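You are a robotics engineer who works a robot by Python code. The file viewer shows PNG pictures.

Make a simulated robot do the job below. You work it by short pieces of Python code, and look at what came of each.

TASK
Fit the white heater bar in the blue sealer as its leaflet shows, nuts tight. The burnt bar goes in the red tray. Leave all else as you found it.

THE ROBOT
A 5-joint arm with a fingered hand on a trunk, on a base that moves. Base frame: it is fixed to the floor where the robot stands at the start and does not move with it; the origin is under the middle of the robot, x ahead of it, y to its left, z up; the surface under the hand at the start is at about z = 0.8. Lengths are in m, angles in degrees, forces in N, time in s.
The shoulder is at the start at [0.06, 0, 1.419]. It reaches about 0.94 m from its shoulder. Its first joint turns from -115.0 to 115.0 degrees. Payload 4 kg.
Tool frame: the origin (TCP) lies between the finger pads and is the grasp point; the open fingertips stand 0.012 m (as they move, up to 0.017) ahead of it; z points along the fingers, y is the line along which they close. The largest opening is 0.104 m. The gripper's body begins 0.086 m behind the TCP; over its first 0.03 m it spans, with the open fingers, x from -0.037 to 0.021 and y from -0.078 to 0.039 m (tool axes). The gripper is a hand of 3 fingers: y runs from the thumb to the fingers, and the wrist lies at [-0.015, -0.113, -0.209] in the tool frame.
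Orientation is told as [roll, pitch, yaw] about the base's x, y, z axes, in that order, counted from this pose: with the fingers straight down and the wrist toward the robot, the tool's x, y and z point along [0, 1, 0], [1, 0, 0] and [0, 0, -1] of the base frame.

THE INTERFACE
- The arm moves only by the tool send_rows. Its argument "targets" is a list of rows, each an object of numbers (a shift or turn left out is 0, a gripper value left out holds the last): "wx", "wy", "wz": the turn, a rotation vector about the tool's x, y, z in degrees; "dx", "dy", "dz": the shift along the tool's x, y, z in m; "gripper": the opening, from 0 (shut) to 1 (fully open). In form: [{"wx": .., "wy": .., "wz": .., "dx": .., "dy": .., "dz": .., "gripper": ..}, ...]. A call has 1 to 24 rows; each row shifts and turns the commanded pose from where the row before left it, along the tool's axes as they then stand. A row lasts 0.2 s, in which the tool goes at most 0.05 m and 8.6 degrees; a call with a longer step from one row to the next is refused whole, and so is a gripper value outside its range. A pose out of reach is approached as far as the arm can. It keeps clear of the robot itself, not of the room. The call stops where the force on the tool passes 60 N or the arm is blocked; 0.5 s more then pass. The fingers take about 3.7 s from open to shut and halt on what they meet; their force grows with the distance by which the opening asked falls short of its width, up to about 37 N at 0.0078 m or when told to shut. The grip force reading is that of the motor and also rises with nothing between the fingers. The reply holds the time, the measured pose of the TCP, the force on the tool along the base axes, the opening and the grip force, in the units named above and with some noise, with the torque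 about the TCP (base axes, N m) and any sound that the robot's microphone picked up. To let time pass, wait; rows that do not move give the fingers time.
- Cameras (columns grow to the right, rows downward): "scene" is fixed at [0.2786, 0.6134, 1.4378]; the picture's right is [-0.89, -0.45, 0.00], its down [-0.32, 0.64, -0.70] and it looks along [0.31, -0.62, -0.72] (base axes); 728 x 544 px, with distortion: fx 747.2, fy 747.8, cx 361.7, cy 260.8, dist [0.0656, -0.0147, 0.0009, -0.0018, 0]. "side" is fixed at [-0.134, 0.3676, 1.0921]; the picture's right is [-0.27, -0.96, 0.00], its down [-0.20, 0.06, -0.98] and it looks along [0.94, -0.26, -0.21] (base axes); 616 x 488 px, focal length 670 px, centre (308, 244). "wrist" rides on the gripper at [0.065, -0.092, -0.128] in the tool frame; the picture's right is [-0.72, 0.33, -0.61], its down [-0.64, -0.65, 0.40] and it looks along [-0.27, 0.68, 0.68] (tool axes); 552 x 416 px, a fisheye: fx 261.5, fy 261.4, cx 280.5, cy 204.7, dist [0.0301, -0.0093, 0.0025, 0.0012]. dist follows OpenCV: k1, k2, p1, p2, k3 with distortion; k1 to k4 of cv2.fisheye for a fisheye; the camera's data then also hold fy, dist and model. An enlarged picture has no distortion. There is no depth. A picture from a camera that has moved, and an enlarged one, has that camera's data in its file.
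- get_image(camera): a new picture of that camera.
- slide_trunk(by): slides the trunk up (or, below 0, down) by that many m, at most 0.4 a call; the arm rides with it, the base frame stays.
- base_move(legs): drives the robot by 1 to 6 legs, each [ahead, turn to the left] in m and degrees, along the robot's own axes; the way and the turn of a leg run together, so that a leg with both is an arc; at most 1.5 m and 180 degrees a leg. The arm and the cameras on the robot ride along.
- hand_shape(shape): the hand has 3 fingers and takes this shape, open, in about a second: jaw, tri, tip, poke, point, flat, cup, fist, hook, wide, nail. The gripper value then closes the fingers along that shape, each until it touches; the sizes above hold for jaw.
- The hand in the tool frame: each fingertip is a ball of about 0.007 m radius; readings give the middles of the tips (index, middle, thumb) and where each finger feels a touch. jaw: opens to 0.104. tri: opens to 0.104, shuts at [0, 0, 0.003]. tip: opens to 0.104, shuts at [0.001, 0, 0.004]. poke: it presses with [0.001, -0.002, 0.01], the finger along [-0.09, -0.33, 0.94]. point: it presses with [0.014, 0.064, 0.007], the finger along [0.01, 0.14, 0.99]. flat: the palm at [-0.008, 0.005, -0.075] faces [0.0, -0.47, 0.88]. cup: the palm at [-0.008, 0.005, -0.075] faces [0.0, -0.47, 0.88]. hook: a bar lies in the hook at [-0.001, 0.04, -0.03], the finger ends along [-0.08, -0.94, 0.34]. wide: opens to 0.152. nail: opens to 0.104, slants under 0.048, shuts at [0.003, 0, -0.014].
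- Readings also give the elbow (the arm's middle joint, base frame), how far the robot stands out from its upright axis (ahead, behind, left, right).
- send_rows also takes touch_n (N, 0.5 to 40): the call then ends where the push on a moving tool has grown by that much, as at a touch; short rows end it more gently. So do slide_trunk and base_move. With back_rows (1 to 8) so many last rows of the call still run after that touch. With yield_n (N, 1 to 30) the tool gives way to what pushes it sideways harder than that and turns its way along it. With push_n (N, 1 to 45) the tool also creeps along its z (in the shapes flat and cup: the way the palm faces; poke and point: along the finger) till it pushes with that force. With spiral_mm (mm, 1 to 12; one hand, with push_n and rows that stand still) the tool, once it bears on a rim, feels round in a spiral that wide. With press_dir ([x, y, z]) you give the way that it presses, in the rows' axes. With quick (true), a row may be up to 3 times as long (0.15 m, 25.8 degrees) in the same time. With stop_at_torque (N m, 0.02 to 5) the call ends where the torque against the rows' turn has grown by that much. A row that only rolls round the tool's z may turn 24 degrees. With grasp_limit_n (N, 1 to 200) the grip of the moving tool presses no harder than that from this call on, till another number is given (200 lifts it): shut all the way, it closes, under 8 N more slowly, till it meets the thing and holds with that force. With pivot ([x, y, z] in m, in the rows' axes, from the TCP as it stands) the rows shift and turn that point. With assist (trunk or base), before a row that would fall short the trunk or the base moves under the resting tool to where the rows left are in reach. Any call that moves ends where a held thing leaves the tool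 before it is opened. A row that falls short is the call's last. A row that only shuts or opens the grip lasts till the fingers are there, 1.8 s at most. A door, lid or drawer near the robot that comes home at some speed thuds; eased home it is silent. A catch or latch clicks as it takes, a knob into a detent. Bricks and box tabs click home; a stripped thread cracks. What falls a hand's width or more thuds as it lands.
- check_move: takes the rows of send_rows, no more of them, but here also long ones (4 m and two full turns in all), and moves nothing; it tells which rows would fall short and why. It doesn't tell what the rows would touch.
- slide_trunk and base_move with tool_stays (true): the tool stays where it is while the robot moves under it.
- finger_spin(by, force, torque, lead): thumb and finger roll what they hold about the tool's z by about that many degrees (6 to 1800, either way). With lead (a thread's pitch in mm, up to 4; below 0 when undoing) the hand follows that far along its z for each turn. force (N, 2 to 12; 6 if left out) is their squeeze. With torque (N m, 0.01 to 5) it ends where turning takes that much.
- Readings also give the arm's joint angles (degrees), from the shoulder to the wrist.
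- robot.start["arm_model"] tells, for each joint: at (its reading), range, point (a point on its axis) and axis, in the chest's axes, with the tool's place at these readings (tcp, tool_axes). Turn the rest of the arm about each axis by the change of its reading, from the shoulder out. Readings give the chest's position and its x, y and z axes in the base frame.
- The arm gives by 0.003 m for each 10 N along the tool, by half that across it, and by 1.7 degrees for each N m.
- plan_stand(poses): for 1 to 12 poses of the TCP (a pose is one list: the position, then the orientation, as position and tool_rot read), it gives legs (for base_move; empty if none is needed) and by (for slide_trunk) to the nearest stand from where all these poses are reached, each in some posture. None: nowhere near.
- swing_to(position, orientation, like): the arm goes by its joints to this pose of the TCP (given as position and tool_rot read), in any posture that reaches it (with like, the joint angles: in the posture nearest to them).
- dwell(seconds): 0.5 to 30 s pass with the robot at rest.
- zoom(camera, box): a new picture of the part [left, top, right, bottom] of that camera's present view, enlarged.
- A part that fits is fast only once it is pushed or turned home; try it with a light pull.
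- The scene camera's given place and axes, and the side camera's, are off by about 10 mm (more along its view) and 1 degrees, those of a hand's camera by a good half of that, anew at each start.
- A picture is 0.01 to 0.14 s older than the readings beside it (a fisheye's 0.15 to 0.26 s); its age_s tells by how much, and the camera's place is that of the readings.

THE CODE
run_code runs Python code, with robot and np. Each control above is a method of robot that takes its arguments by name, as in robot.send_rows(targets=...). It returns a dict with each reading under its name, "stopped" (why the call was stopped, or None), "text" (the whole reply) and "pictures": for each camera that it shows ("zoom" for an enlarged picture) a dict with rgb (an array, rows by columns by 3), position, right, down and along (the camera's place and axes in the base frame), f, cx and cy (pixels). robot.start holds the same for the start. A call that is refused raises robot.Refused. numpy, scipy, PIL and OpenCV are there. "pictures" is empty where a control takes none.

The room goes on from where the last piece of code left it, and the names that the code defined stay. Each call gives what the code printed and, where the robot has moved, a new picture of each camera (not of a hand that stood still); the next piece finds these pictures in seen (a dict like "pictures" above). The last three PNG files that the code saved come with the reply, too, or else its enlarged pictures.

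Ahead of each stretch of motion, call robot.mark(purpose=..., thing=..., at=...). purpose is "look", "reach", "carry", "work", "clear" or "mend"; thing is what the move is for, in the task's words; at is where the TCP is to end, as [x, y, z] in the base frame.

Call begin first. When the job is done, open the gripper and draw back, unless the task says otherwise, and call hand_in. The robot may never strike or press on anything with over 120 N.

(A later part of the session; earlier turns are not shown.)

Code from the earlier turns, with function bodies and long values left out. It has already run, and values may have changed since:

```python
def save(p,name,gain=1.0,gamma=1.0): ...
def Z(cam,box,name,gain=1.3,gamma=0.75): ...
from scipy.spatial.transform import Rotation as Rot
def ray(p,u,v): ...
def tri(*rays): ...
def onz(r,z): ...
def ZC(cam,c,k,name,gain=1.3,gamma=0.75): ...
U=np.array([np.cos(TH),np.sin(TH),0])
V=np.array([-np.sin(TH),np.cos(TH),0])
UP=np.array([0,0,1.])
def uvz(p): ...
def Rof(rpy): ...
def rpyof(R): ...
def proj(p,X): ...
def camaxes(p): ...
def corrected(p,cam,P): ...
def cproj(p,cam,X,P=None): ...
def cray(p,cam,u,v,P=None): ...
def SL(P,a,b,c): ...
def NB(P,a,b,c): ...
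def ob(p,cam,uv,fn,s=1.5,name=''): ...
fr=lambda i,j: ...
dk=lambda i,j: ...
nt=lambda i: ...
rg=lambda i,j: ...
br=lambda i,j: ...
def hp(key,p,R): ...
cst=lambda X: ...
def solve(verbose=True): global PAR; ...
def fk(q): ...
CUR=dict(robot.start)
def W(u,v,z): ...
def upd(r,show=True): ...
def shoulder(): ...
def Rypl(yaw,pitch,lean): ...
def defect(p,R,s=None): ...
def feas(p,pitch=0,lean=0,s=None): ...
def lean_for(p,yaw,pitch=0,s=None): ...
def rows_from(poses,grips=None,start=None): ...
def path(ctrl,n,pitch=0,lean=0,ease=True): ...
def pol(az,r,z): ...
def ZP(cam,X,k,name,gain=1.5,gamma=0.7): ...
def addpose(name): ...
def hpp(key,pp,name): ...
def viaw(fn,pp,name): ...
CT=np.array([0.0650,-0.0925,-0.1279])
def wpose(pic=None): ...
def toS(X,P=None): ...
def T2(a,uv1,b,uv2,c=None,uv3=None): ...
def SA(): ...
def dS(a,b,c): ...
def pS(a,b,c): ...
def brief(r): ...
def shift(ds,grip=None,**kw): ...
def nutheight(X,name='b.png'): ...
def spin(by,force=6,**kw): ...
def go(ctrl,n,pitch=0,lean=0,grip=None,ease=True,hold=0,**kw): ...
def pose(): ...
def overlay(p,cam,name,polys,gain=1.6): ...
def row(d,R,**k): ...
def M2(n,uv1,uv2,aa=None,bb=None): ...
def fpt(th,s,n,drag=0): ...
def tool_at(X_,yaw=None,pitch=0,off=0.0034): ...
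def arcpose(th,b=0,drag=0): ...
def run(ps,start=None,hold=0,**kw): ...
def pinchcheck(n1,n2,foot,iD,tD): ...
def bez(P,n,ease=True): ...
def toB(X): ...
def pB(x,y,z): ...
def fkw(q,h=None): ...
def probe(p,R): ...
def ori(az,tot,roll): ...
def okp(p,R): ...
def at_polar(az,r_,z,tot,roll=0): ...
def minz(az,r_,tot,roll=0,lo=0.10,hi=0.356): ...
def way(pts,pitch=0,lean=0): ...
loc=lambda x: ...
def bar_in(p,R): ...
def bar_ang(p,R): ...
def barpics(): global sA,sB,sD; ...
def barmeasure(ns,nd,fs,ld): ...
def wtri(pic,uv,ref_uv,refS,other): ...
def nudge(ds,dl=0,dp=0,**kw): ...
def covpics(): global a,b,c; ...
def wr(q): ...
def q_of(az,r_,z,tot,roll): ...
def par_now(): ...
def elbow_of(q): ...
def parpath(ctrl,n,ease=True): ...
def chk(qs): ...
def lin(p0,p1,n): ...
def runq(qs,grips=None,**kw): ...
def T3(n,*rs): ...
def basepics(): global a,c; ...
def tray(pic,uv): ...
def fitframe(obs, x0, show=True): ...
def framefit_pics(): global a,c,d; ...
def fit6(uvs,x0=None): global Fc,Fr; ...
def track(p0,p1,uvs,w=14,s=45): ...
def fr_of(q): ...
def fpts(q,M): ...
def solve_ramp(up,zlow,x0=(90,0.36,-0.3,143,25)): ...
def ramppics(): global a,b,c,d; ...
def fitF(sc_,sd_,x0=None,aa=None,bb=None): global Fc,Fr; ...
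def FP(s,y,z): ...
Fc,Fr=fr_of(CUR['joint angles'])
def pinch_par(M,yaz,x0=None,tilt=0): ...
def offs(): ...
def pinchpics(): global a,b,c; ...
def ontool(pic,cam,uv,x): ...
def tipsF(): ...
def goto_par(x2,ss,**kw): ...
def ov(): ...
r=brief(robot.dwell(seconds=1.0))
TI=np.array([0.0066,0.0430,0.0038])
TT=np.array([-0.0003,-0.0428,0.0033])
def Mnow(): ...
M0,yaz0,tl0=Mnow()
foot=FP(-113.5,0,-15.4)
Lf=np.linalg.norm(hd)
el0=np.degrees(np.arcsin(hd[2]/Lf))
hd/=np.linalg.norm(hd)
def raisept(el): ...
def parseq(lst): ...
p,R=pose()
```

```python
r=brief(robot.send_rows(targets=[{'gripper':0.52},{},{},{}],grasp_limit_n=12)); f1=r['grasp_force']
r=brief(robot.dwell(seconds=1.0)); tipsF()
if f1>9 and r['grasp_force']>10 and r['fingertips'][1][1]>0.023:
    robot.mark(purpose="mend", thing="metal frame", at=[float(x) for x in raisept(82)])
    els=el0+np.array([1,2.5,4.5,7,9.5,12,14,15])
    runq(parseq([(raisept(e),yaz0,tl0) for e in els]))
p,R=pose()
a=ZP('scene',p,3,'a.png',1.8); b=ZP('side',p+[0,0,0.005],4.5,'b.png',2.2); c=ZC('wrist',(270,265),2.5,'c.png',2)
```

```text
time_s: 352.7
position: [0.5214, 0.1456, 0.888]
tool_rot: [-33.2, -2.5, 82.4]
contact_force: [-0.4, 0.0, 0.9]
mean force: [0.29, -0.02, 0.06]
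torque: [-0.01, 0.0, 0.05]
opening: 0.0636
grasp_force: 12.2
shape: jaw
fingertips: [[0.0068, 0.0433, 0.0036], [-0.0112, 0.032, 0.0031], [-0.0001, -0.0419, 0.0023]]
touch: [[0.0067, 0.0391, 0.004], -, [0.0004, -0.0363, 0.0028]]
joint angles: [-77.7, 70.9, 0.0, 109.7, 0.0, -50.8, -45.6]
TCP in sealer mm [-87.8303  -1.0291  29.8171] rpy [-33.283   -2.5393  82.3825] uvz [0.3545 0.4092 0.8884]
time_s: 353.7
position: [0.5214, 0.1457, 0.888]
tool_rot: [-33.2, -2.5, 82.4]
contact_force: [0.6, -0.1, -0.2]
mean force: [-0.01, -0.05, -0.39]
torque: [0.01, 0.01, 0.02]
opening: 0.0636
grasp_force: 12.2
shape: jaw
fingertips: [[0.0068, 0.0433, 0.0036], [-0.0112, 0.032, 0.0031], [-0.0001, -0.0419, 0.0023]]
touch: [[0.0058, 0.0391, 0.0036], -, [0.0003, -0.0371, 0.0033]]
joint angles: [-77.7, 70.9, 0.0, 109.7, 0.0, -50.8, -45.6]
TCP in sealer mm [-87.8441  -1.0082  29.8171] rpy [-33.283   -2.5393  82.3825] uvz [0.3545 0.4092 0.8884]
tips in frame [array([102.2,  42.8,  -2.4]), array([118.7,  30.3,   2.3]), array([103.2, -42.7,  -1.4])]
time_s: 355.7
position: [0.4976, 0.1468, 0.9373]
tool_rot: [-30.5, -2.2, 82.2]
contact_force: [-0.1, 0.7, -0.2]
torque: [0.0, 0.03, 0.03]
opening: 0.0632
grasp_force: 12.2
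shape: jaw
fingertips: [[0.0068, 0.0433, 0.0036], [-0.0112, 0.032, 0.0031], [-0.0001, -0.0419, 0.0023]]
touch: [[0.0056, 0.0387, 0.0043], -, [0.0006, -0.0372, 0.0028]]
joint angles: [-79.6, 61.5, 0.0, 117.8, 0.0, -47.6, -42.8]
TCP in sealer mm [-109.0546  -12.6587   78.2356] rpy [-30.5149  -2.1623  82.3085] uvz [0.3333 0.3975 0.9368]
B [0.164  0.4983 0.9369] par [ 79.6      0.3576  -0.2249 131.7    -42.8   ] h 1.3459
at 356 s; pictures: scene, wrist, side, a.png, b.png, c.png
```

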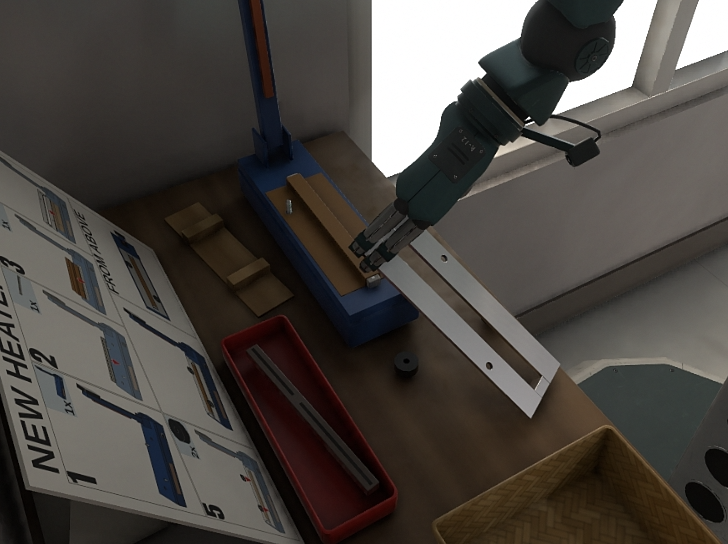

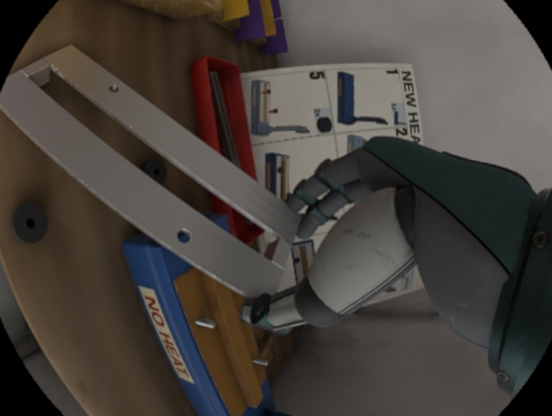

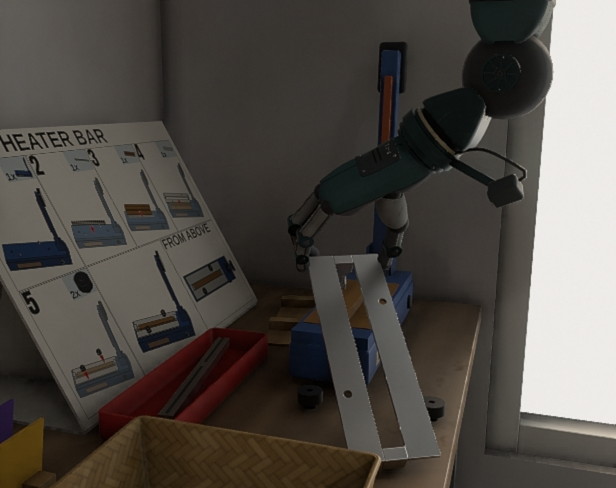

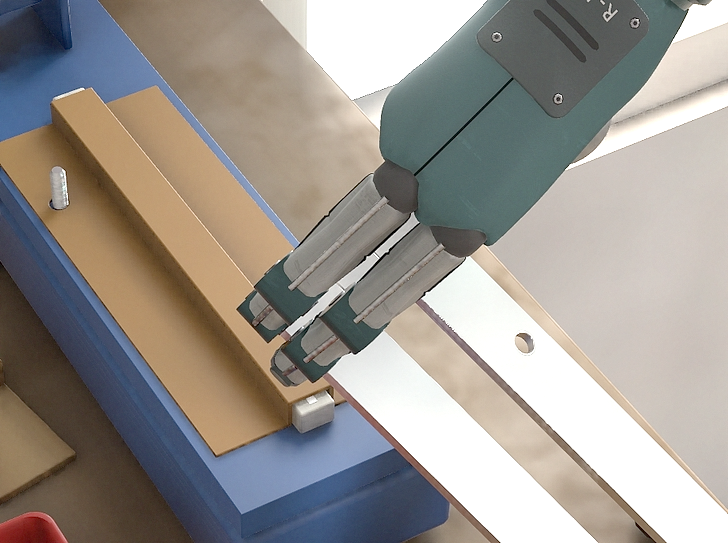

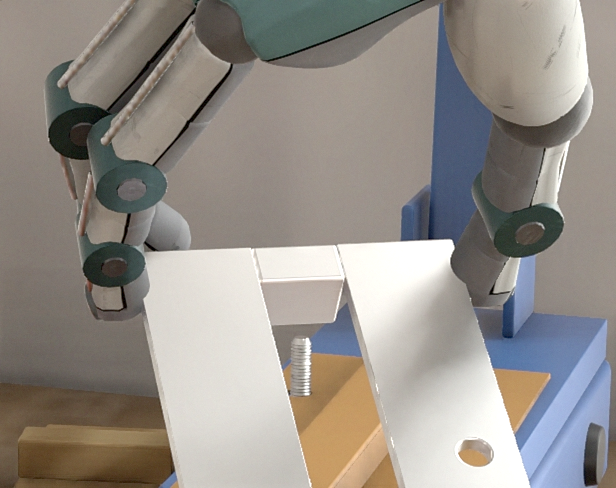

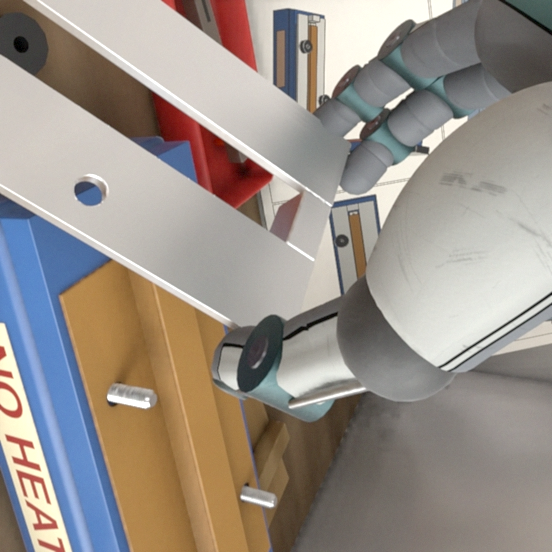

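```python
TI=np.array([0.0066,0.0433,0.0037]); TT=np.array([0.0,-0.0420,0.0027])
M1,yaz1,tl1=Mnow(); print(yaz1,tl1)
els=el0+15+np.array([1.5,4.5,8.5,13,17.5,22,26.5,31,35,38.5,41,42])
runq(parseq([(raisept(e),yaz1,tl1) for e in els]))
def hangpics(X_=None,k=2.0):
    global a,b,c
    p,R=pose(); X_=p+[0,0,-0.1] if X_ is None else X_
    a=ZP('scene',X_,k,'a.png',1.8); b=ZP('side',X_,k*0.72,'b.png',2.0); c=ZC('wrist',(255,255),1.8,'c.png',2)
hangpics()
```

```text
119.28115001538369 -0.011821273766407698
time_s: 358.3
position: [0.3813, 0.1586, 1.0183]
tool_rot: [-17.8, -1.4, 81.9]
contact_force: [-0.1, 0.1, -1.5]
torque: [0.01, -0.05, -0.03]
opening: 0.0632
grasp_force: 11.8
shape: jaw
fingertips: [[0.0068, 0.0433, 0.0036], [-0.0112, 0.032, 0.0031], [-0.0001, -0.0419, 0.0023]]
touch: [[0.0068, 0.0386, 0.0036], -, [0.001, -0.036, 0.0028]]
joint angles: [-90.6, 42.4, 0.0, 133.2, 0.0, -37.5, -27.2]
TCP in sealer mm [-211.7898  -67.8014  160.6486] rpy [-17.8061  -1.451   81.88  ] uvz [0.2306 0.3422 1.0192]
B [0.0585 0.4489 1.0194] par [ 90.6      0.3207  -0.1252 138.1    -27.2   ] h 1.3459
at 358 s; pictures: scene, wrist, side, a.png, b.png, c.png
```

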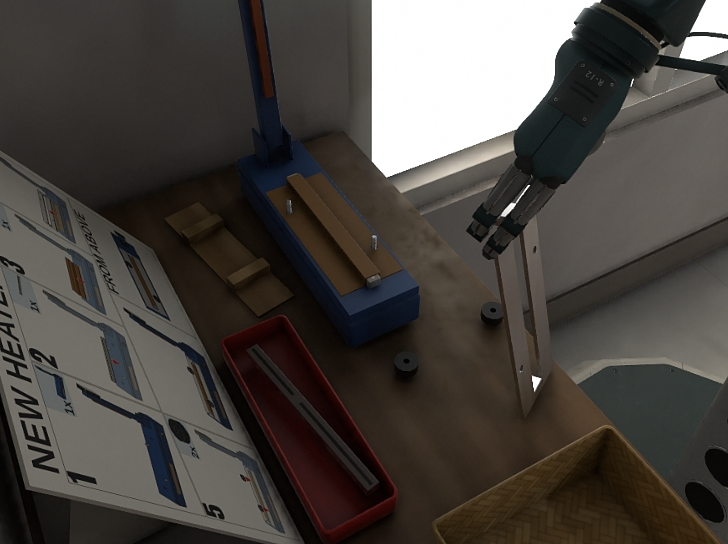

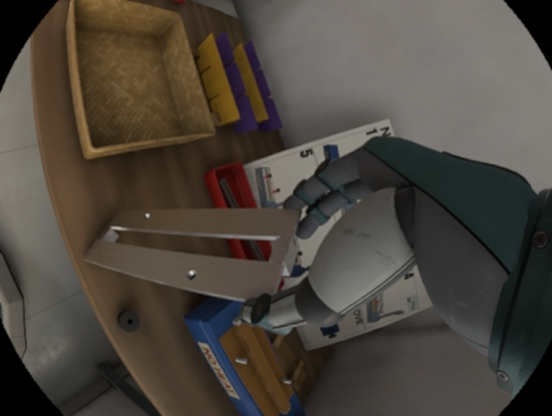

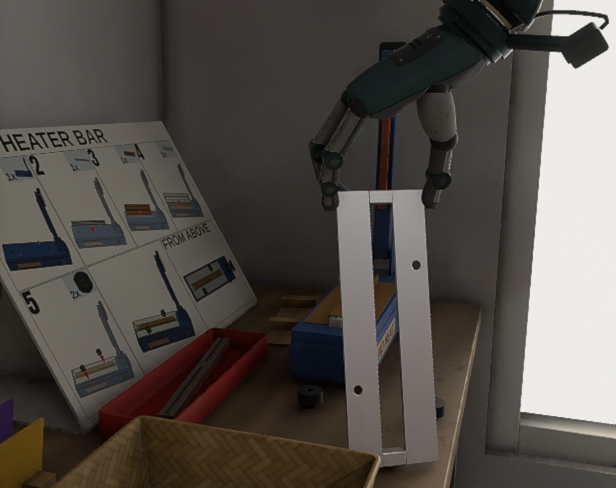

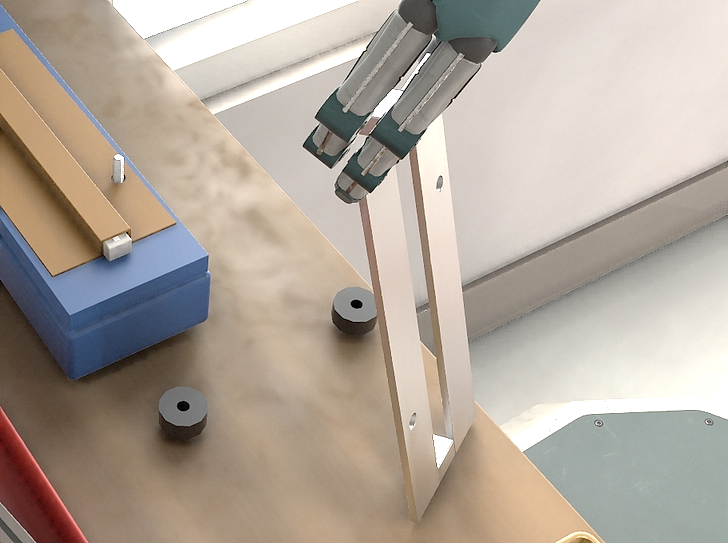

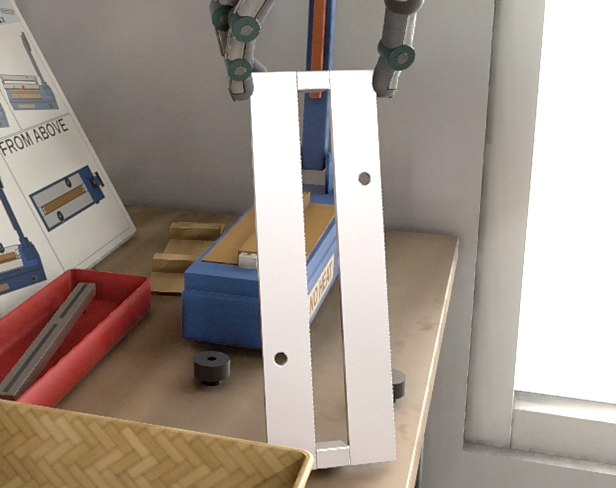

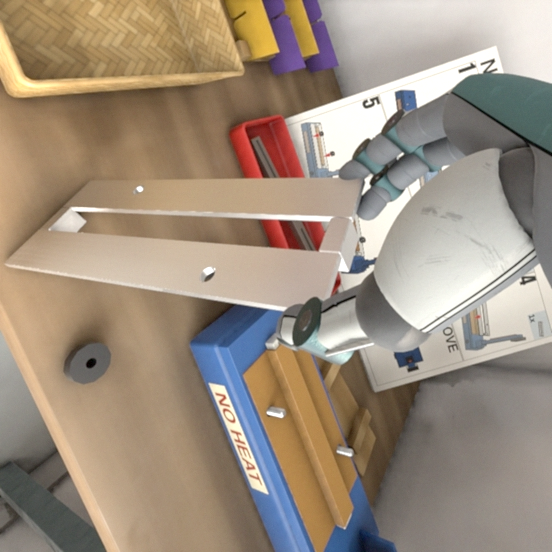

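```python
Rg=Rot.from_rotvec(-Fr[:,1]*np.radians(56)).as_matrix()@Fr
fitF([((415,523),(-113.5,37.75,0)),((439,183),(50,-28,0)),((413,421),(-50,28,0)),((475,417),(-113.5,-37.75,0))],
     [((252,72),(113.5,37.75,0)),((375,69),(113.5,-37.75,0)),((397,460),(-113.5,-37.75,0)),((280,358),(-50,28,0)),((364,178),(50,-28,0))],x0=np.r_[W(0.2,0.33,0.91),Rot.from_matrix(Rg).as_rotvec()])
print('lower',uvz(FP(-113.5,0,-15.4)))
```

```text
res [0.72 0.39 0.69 0.56 0.87 0.34 1.   0.24 0.62]
centre uvz [0.2039 0.3276 0.915 ] axes z [ 0.967 -0.     0.256] y az 118.9
TCP in frame mm [108.6  -0.1  -2.7] tool z in frame [-0.841  0.005 -0.541]
tips [array([103.7,  43.5,  -1.2]), array([113.3,  31.1, -15.5]), array([105. , -41.9,  -1.8])]
lower [0.1915 0.3207 0.8013]
at 358 s; pictures: none, as the robot has not moved
```

```python
import copy
SP,NP=-104.0,1.65
def arcM(th,b_=0,drag=0):
    a_,c_=fpt(th,SP,NP,drag); return pS(a_,b_,c_)
def virt(ahead,turn):
    CA=np.array(CUR['chest axes']); c0=np.array(CUR['chest position']); t=np.radians(turn)
    d_=np.array([ahead*np.sin(t)/t,ahead*(1-np.cos(t))/t,0])
    return list(c0+CA.T@d_),(Rot.from_euler('z',turn,degrees=True).as_matrix()@CA.T).T.tolist()
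keep=(CUR['chest position'],CUR['chest axes'])
for ah,tn in ((-0.28,-27),(-0.32,-27),(-0.35,-27)):
    CUR['chest position'],CUR['chest axes']=keep
    CUR['chest position'],CUR['chest axes']=virt(ah,tn)
    print(ah,tn,'base',uvz(np.array(CUR['chest position'])).round(3),'shoulder',uvz(shoulder()).round(3))
    x=np.array([75,0.5,-0.2,130,-45.])
    for th in (0,5,17,40,60,78):
        x=pinch_par(arcM(th),90,x); q=q_of(*x); p,R=fkw(q)
        print('  ',th,toS(arcM(th)).round(1),'err',(np.linalg.norm(p+R@(TI+TT)/2-arcM(th))*1000).round(1),'rpy',rpyof(R).round(1),'q',q.round(0)[[0,1,3,5,6]],'cam',uvz(p+R@CT).round(3))
CUR['chest position'],CUR['chest axes']=keep
```

```text
-0.28 -27 base [-0.075 -0.061  1.346] shoulder [-0.02  -0.085  1.346]
   0 [-104.    0.    4.] err 0.0 rpy [-29.   -2.7  53. ] q [-79.  77.  89. -34. -41.] cam [0.215 0.321 0.943]
   5 [-103.2   -0.    21.3] err 0.0 rpy [-29.1  -2.7  53. ] q [-79.  74.  92. -34. -41.] cam [0.216 0.321 0.96 ]
   17 [-96.6  -0.   65.2] err 0.0 rpy [-29.7  -2.8  53. ] q [-78.  67.  96. -32. -41.] cam [0.221 0.321 1.002]
   40 [-54.6   0.  141.1] err 0.0 rpy [-33.8  -3.   53.2] q [-75.  58.  99. -28. -46.] cam [0.258 0.321 1.069]
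   60 [  3.6  -0.  189.2] err 0.0 rpy [-39.9  -3.4  53.5] q [-72.  56.  95. -26. -52.] cam [0.31  0.321 1.103]
   78 [ 67.4  -0.  213.1] err 0.0 rpy [-47.3  -3.7  54. ] q [-68.  58.  88. -26. -58.] cam [0.367 0.321 1.109]
-0.32 -27 base [-0.114 -0.054  1.346] shoulder [-0.059 -0.078  1.346]
   0 [-104.    0.    4.] err 0.0 rpy [-33.3  -3.   53.2] q [-76.  79.  86. -35. -45.] cam [0.209 0.321 0.933]
   5 [-103.2   -0.    21.3] err 0.0 rpy [-33.4  -3.   53.2] q [-76.  76.  88. -35. -45.] cam [0.21  0.321 0.95 ]
   17 [-96.6  -0.   65.2] err 0.0 rpy [-34.1  -3.   53.2] q [-75.  69.  93. -34. -46.] cam [0.216 0.321 0.993]
   40 [-54.6   0.  141.1] err 0.0 rpy [-38.5  -3.3  53.5] q [-73.  61.  96. -30. -50.] cam [0.253 0.321 1.058]
   60 [  3.6  -0.  189.2] err 0.0 rpy [-45.1  -3.6  53.9] q [-69.  58.  92. -28. -56.] cam [0.305 0.321 1.091]
   78 [ 67.4  -0.  213.1] err 0.0 rpy [-53.5  -4.   54.4] q [-66.  61.  84. -30. -63.] cam [0.364 0.321 1.094]
-0.35 -27 base [-0.143 -0.048  1.346] shoulder [-0.088 -0.073  1.346]
   0 [-104.    0.    4.] err 0.0 rpy [-36.8  -3.2  53.4] q [-74.  80.  83. -36. -49.] cam [0.205 0.321 0.925]
   5 [-103.2   -0.    21.3] err 0.0 rpy [-36.9  -3.2  53.4] q [-74.  77.  86. -36. -49.] cam [0.206 0.321 0.942]
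   17 [-96.6  -0.   65.2] err 0.0 rpy [-37.6  -3.2  53.4] q [-73.  71.  91. -35. -49.] cam [0.212 0.321 0.985]
   40 [-54.6   0.  141.1] err 0.0 rpy [-42.3  -3.5  53.7] q [-71.  63.  93. -32. -54.] cam [0.249 0.321 1.049]
   60 [  3.6  -0.  189.2] err 0.0 rpy [-49.5  -3.8  54.1] q [-68.  61.  89. -31. -60.] cam [0.302 0.321 1.08 ]
   78 [ 67.4  -0.  213.1] err 0.0 rpy [-59.   -4.1  54.8] q [-65.  65.  80. -33. -67.] cam [0.363 0.321 1.08 ]
at 358 s; pictures: none, as the robot has not moved
```

```python
robot.mark(purpose="carry", thing="metal frame", at=[float(x) for x in arcM(1)])
M1,yaz1,tl1=Mnow()
pts=bez([M1,M1+[0,0,0.05],W(0.245,0.36,1.108),W(0.27,0.385,1.11)],9)
r=runq(parseq([(q_,yaz1,tl1) for q_ in pts]))
hangpics()
```

```text
time_s: 360.5
position: [0.4398, 0.1704, 1.1143]
tool_rot: [-22.6, -1.8, 81.8]
contact_force: [0.4, 1.6, -1.7]
torque: [0.0, -0.01, 0.01]
opening: 0.0632
grasp_force: 11.7
shape: jaw
fingertips: [[0.0068, 0.0433, 0.0036], [-0.0112, 0.032, 0.0031], [-0.0001, -0.0419, 0.0023]]
touch: [[0.0059, 0.0398, 0.0036], -, [-0.0001, -0.037, 0.0029]]
joint angles: [-85.9, 28.2, 0.0, 131.0, 0.0, -23.2, -33.4]
TCP in sealer mm [-170.3533  -25.9532  255.2812] rpy [-22.5447  -1.7901  81.823 ] uvz [0.272  0.3841 1.1139]
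B [0.102  0.4882 1.114 ] par [ 85.9      0.354   -0.0367 136.     -33.4   ] h 1.3459
at 361 s; pictures: scene, wrist, side, a.png, b.png, c.png
```

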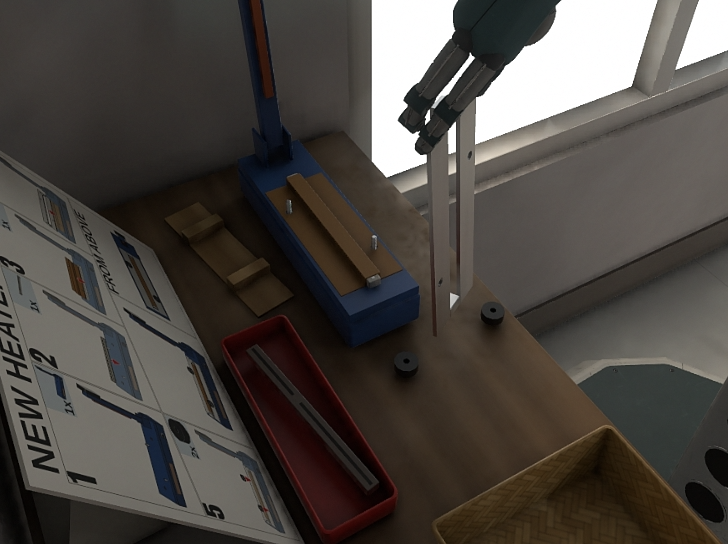

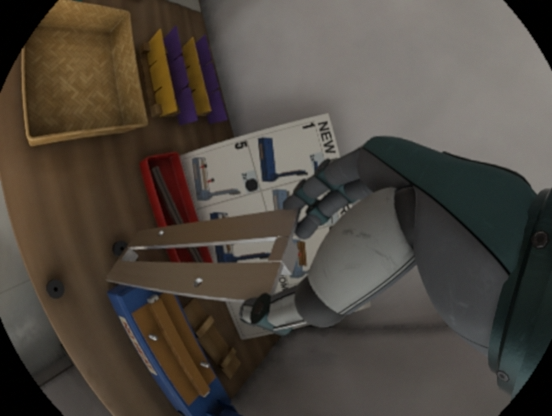

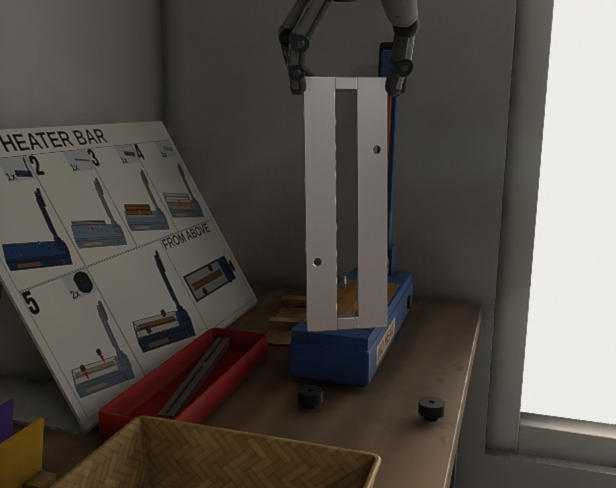

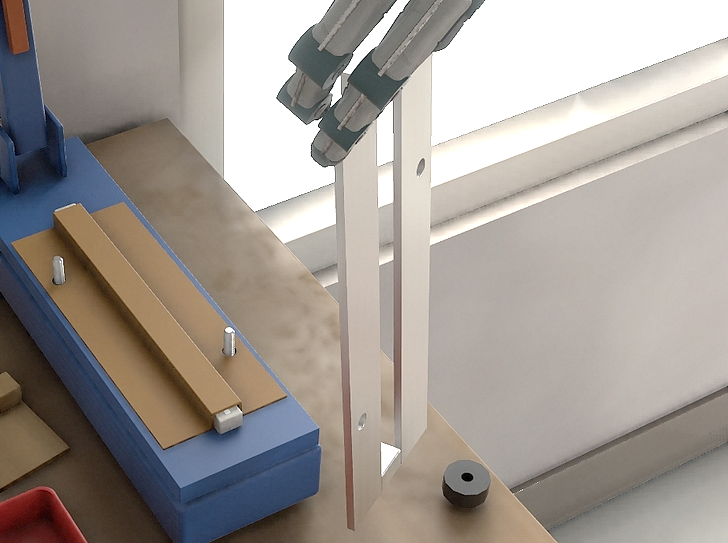

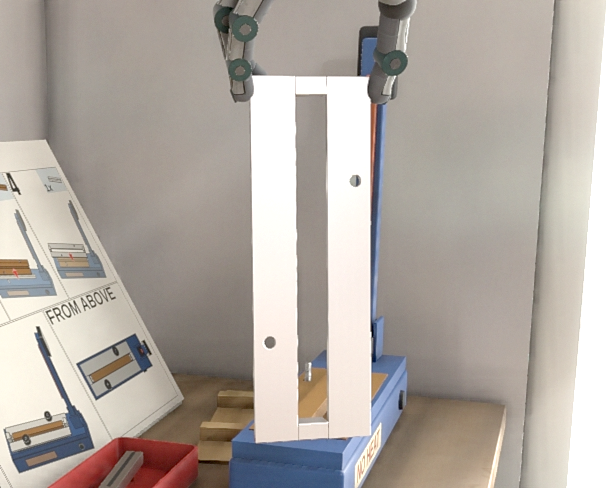

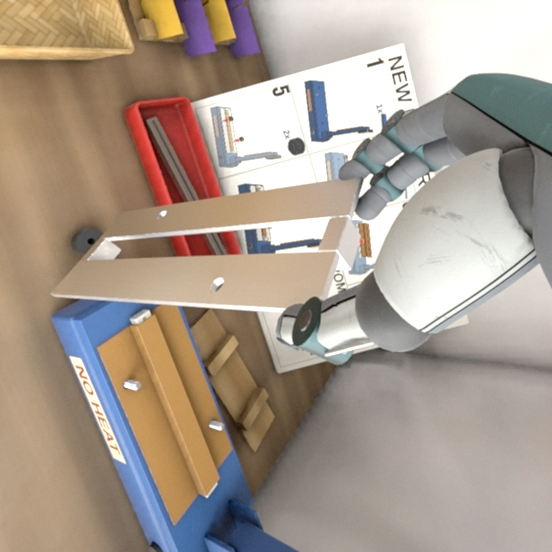

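```python
r=brief(robot.base_move(legs=[[-0.32,-27]]))
print(CUR['robot x, y, heading'],uvz(np.array(CUR['chest position'])),uvz(shoulder()),Mnow())
hangpics()
```

```text
time_s: 362.9
position: [0.3457, 0.1959, 1.1134]
tool_rot: [-22.6, -1.7, 54.3]
contact_force: [-0.5, -0.1, -0.9]
torque: [0.01, -0.02, 0.02]
opening: 0.0632
grasp_force: 11.7
shape: jaw
fingertips: [[0.0068, 0.0433, 0.0036], [-0.0112, 0.032, 0.0031], [-0.0001, -0.0419, 0.0023]]
touch: [[0.0067, 0.0386, 0.0043], -, [-0.0005, -0.0365, 0.0031]]
joint angles: [-85.9, 28.3, 0.0, 130.9, 0.0, -23.4, -33.4]
TCP in sealer mm [-262.4236  -57.1556  254.5705] rpy [-22.6151  -1.7965  54.3158] uvz [0.18   0.3528 1.1132]
[-0.1221, 0.0179, -57.9] [-0.1138 -0.0526  1.3457] [-0.0591 -0.0774  1.3457] (array([0.3435, 0.1962, 1.1093]), np.float64(91.64216065686064), np.float64(-0.007239698906547679))
at 363 s; pictures: scene, wrist, side, a.png, b.png, c.png
```

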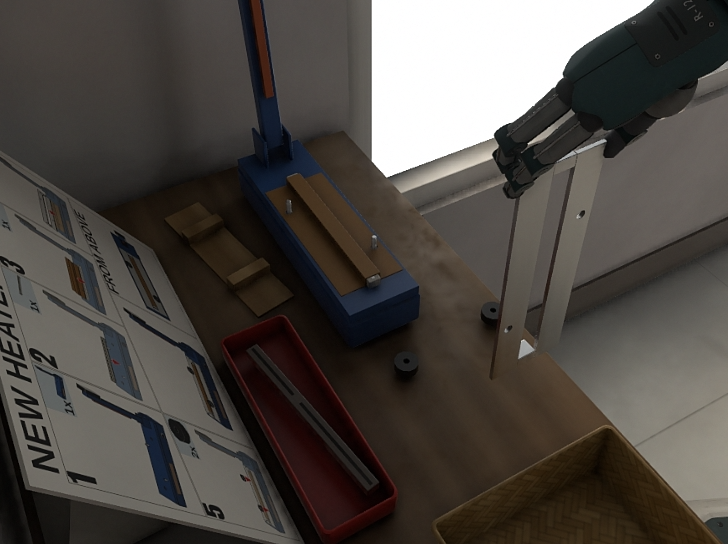

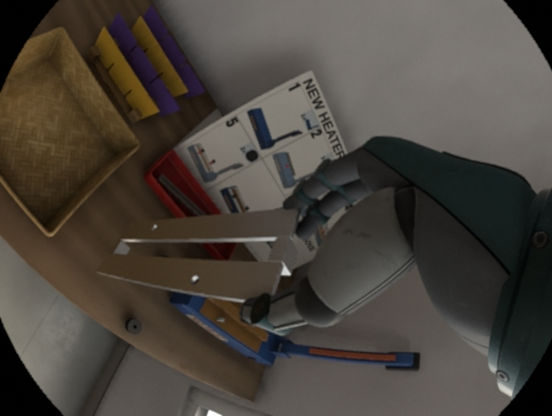

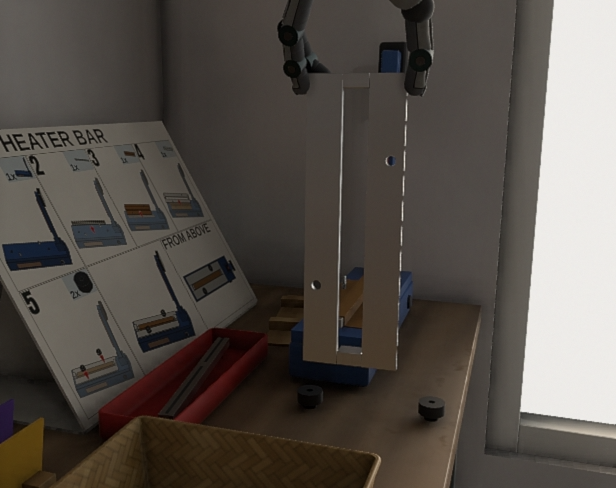

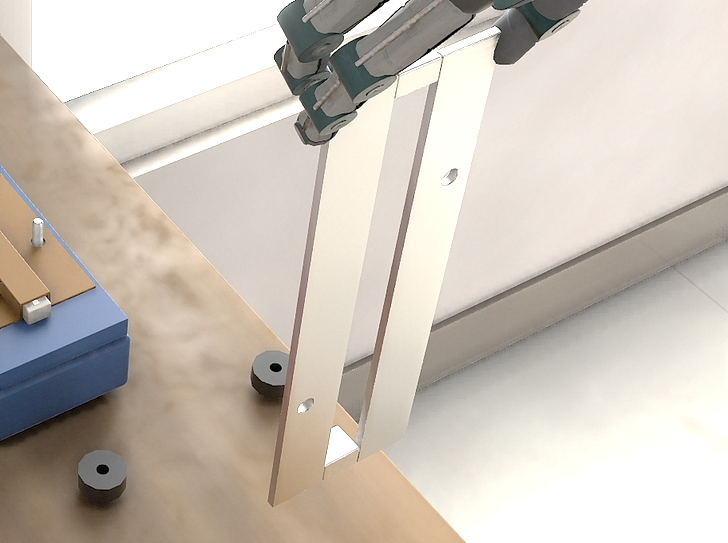

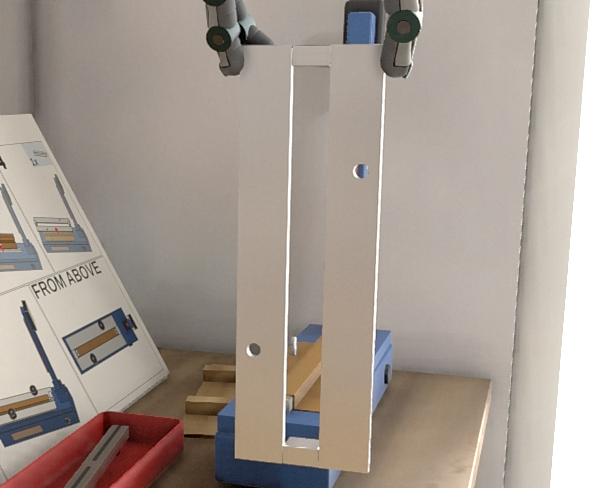

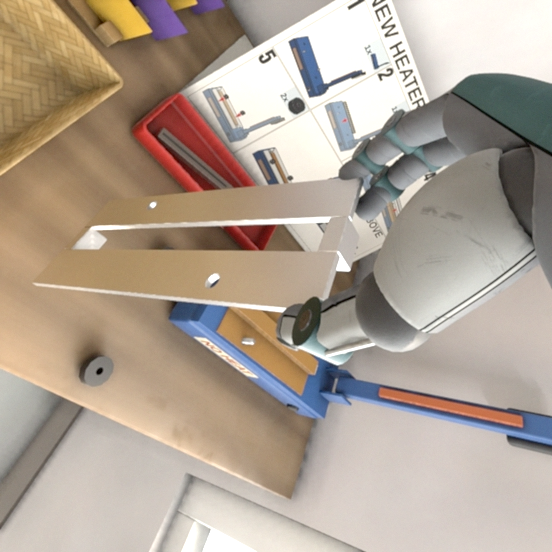

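```python
Rg=Rot.from_euler('z',-27,degrees=True).as_matrix()@Rot.from_rotvec(-Fr[:,1]*np.radians(10)).as_matrix()@Fr
fitF([((272,507),(-113.5,37.75,0)),((449,177),(50,-28,0)),((306,406),(-50,28,0))],
     [((235,458),(-113.5,37.75,0)),((368,472),(-113.5,-37.75,0)),((253,350),(-50,28,0)),((361,171),(50,-28,0)),((291,46),(113.5,10,0)),((331,45),(113.5,-10,0))],x0=np.r_[W(0.17,0.35,1.0),Rot.from_matrix(Rg).as_rotvec()])
print('foot',toS(FP(-113.5,0,0)),'s axis',(Fr[:,0]@U).round(3),(Fr[:,0]@V).round(3))
M1,yaz1,tl1=Mnow()
pts=bez([M1,pS(-150,0,252),pS(45,0,252)],14)
qs=parseq([(q_,yaz1+(90.1-yaz1)*(i+1)/14,tl1) for i,q_ in enumerate(pts)])
print(qs[-1].round(1),rpyof(fkw(qs[-1])[1]))
r=runq(qs)
hangpics()
```

```text
res [0.13 0.24 0.2  0.16 0.13 0.4  0.13 0.61 0.41]
centre uvz [0.1741 0.3523 1.0037] axes z [ 1.    -0.001  0.019] y az 93.16
TCP in frame mm [109.5   0.1  -3.9] tool z in frame [-0.915 -0.006 -0.403]
tips [array([105. ,  43.8,  -3.1]), array([112.3,  30.8, -18.3]), array([106.1, -41.7,  -1. ])]
foot [-270.4911  -57.7739   31.6561] s axis 0.019 0.002
[-67.7  54.    0.   89.3   0.  -25.  -60.7] [-50.3054  -3.4084  54.2918]
time_s: 366.2
position: [0.6336, 0.0729, 1.1155]
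tool_rot: [-50.2, -3.4, 54.1]
contact_force: [-0.3, 0.1, -1.8]
torque: [0.02, 0.02, 0.03]
opening: 0.0632
grasp_force: 11.7
shape: jaw
fingertips: [[0.0068, 0.0433, 0.0036], [-0.0112, 0.032, 0.0031], [-0.0001, -0.0419, 0.0023]]
touch: [[0.0069, 0.0388, 0.0043], -, [0.0007, -0.0371, 0.0032]]
joint angles: [-67.8, 54.1, 0.0, 89.2, 0.0, -24.9, -60.5]
TCP in sealer mm [ 45.5567  -1.4591 256.2673] rpy [-50.1197  -3.4132  54.1696] uvz [0.4879 0.409  1.1149]
B [0.3579 0.6682 1.1152] par [ 67.8      0.5385  -0.0932 118.4    -60.5   ] h 1.3475
at 366 s; pictures: scene, wrist, side, a.png, b.png, c.png
```

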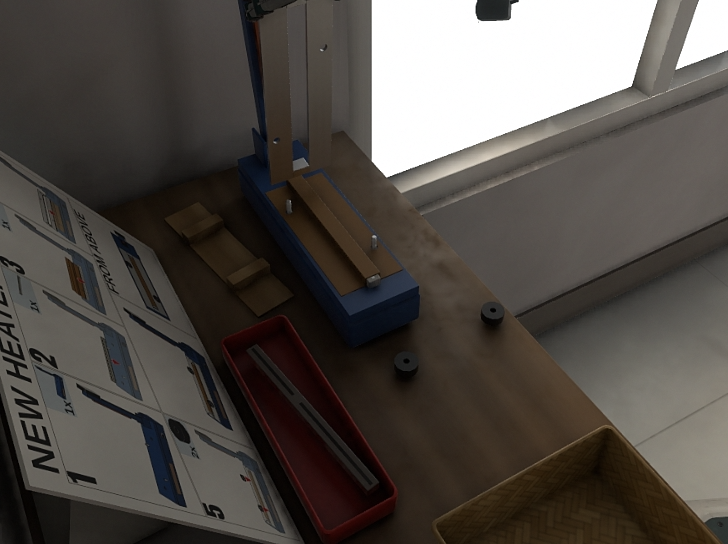

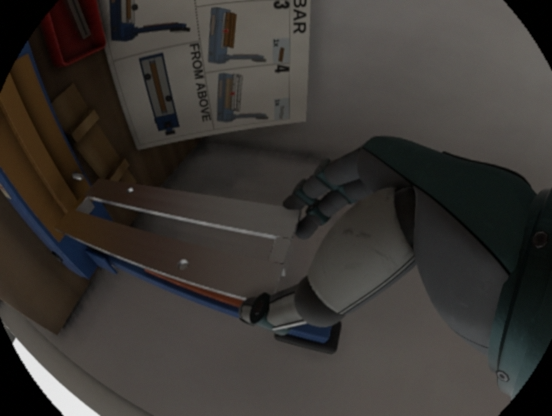

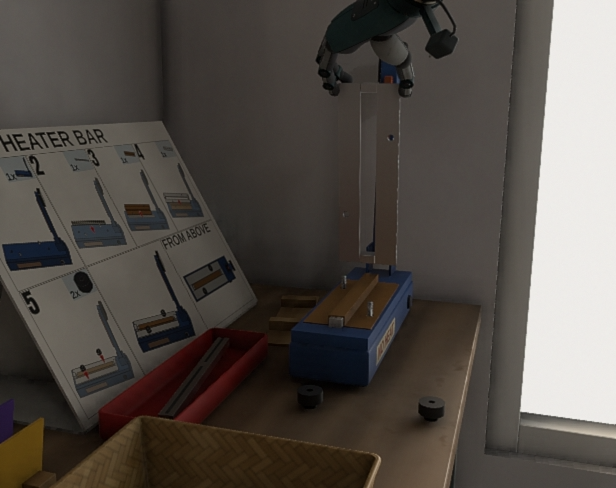

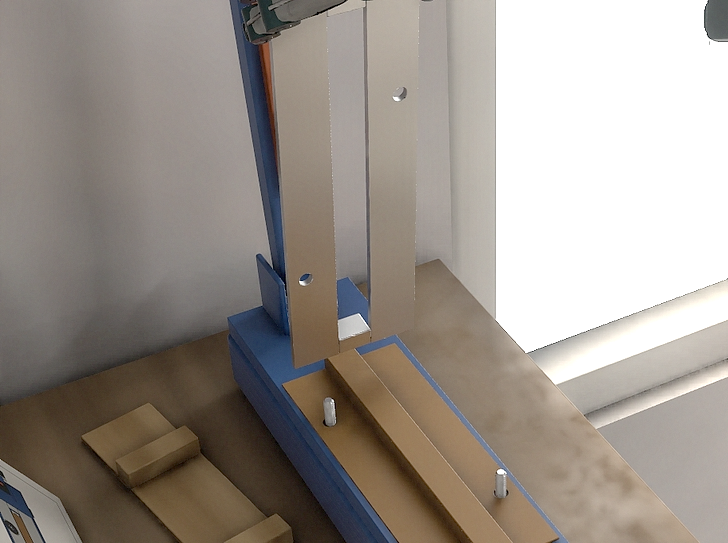

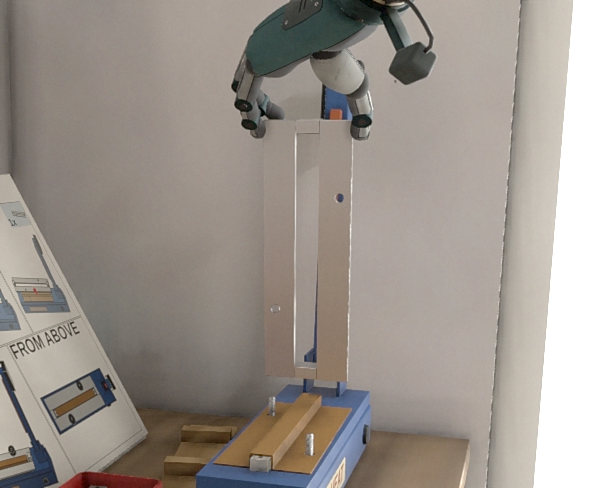

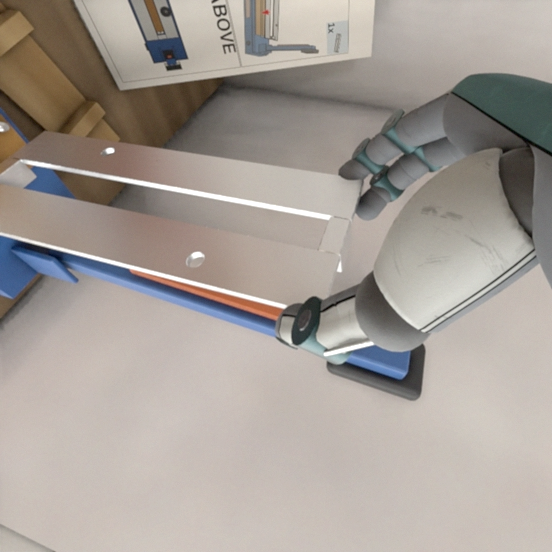

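```python
fitF([((298,369),(-113.5,37.75,0)),((415,329),(-113.5,-37.75,0)),((400,94),(50,-28,0)),((306,279),(-50,28,0))],
     [((264,375),(-113.5,37.75,0)),((346,381),(-113.5,-37.75,0)),((276,309),(-50,28,0)),((339,198),(50,-28,0)),((297,120),(113.5,10,0)),((320,120),(113.5,-10,0))],x0=np.r_[pS(50,0,145),Rot.from_matrix(Fr).as_rotvec()])
print('foot',toS(FP(-113.5,0,0)),toS(FP(-113.5,37.75,0)),toS(FP(-113.5,-37.75,0)),'top',toS(FP(113.5,0,0)),'s axis',(Fr[:,0]@U).round(3),(Fr[:,0]@V).round(3),Mnow())
b=ZP('side',pose()[0],6,'b.png',2); c=ZC('wrist',(280,260),4,'c.png',2)
```

```text
res [1.18 0.12 0.46 0.38 0.63 1.4  0.93 0.82 0.64 0.16]
centre uvz [0.4969 0.4115 1.0051] axes z [ 0.995  0.006 -0.095] y az 89.72
TCP in frame mm [110.1  -1.9  -1.5] tool z in frame [-0.711  0.007 -0.704]
tips [array([105. ,  41.8,  -1. ]), array([117.4,  29.4, -13. ]), array([106.5, -43.7,  -1.5])]
foot [65.3942  1.5758 33.5215] [65.6446 39.3244 33.7389] [ 65.1437 -36.1727  33.304 ] top [ 43.7168   0.4181 259.4811] s axis -0.095 -0.005 (array([0.6328, 0.0721, 1.1108]), np.float64(90.00938696455401), np.float64(-0.006985893295183091))
at 366 s; pictures: b.png, c.png
```

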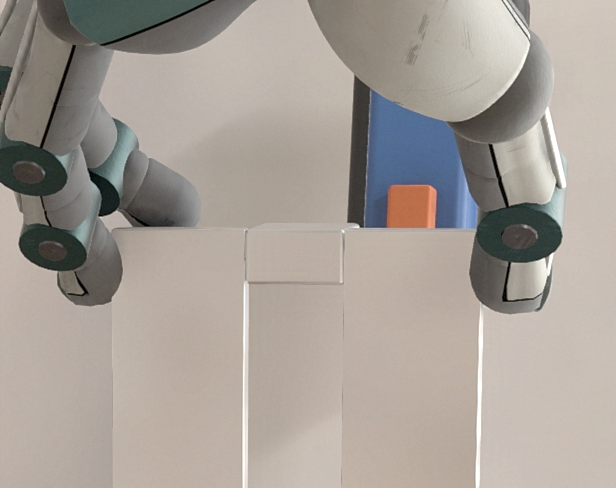

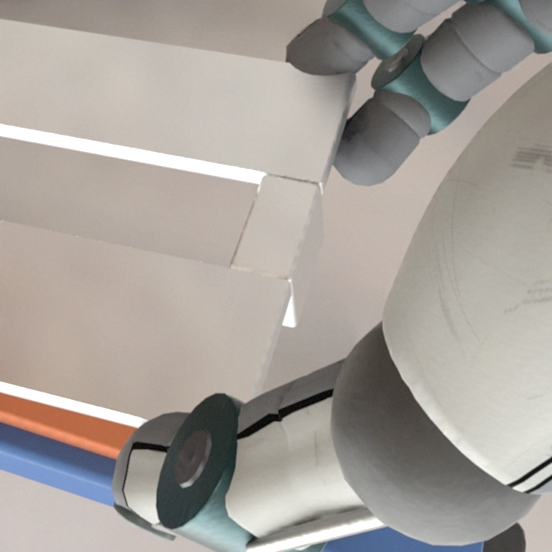

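```python
M1,yaz1,tl1=Mnow(); print(toS(M1))
pts=bez([M1,M1+dS(38,-1.2,0),M1+dS(45,-1.4,-8),M1+dS(45,-1.4,-26)],9)
qs=parseq([(q_,90.2,tl1) for q_ in pts])
print(qs[-1].round(1),rpyof(fkw(qs[-1])[1]))
r=runq(qs)
def footpics():
    global a,b,c
    a=ZP('scene',pS(90,0,30),4,'a.png',1.8); b=ZP('side',pS(90,0,35),5.5,'b.png',2.2); c=ZC('wrist',(200,230),1.6,'c.png',2)
footpics()
```

```text
[ 45.5951  -1.1024 252.1725]
[-65.6  62.5   0.   81.2   0.  -30.8 -66. ] [-57.4767  -3.6784  54.8881]
time_s: 369.0
position: [0.668, 0.0469, 1.0884]
tool_rot: [-57.6, -3.7, 54.9]
contact_force: [0.1, -0.1, -1.9]
torque: [0.0, 0.04, 0.0]
opening: 0.0632
grasp_force: 11.8
shape: jaw
fingertips: [[0.0068, 0.0433, 0.0036], [-0.0112, 0.032, 0.0031], [-0.0001, -0.0419, 0.0023]]
touch: [[0.0061, 0.0394, 0.0043], -, [0.0019, -0.0368, 0.0025]]
joint angles: [-65.6, 62.3, 0.0, 81.7, 0.0, -31.2, -66.2]
TCP in sealer mm [ 88.9745  -3.7153 230.5723] rpy [-57.6605  -3.7055  54.9485] uvz [0.5313 0.4068 1.0892]
B [0.3983 0.6841 1.0895] par [ 65.6      0.5563  -0.1401 112.8    -66.2   ] h 1.3475
at 369 s; pictures: scene, wrist, side, a.png, b.png, c.png
```

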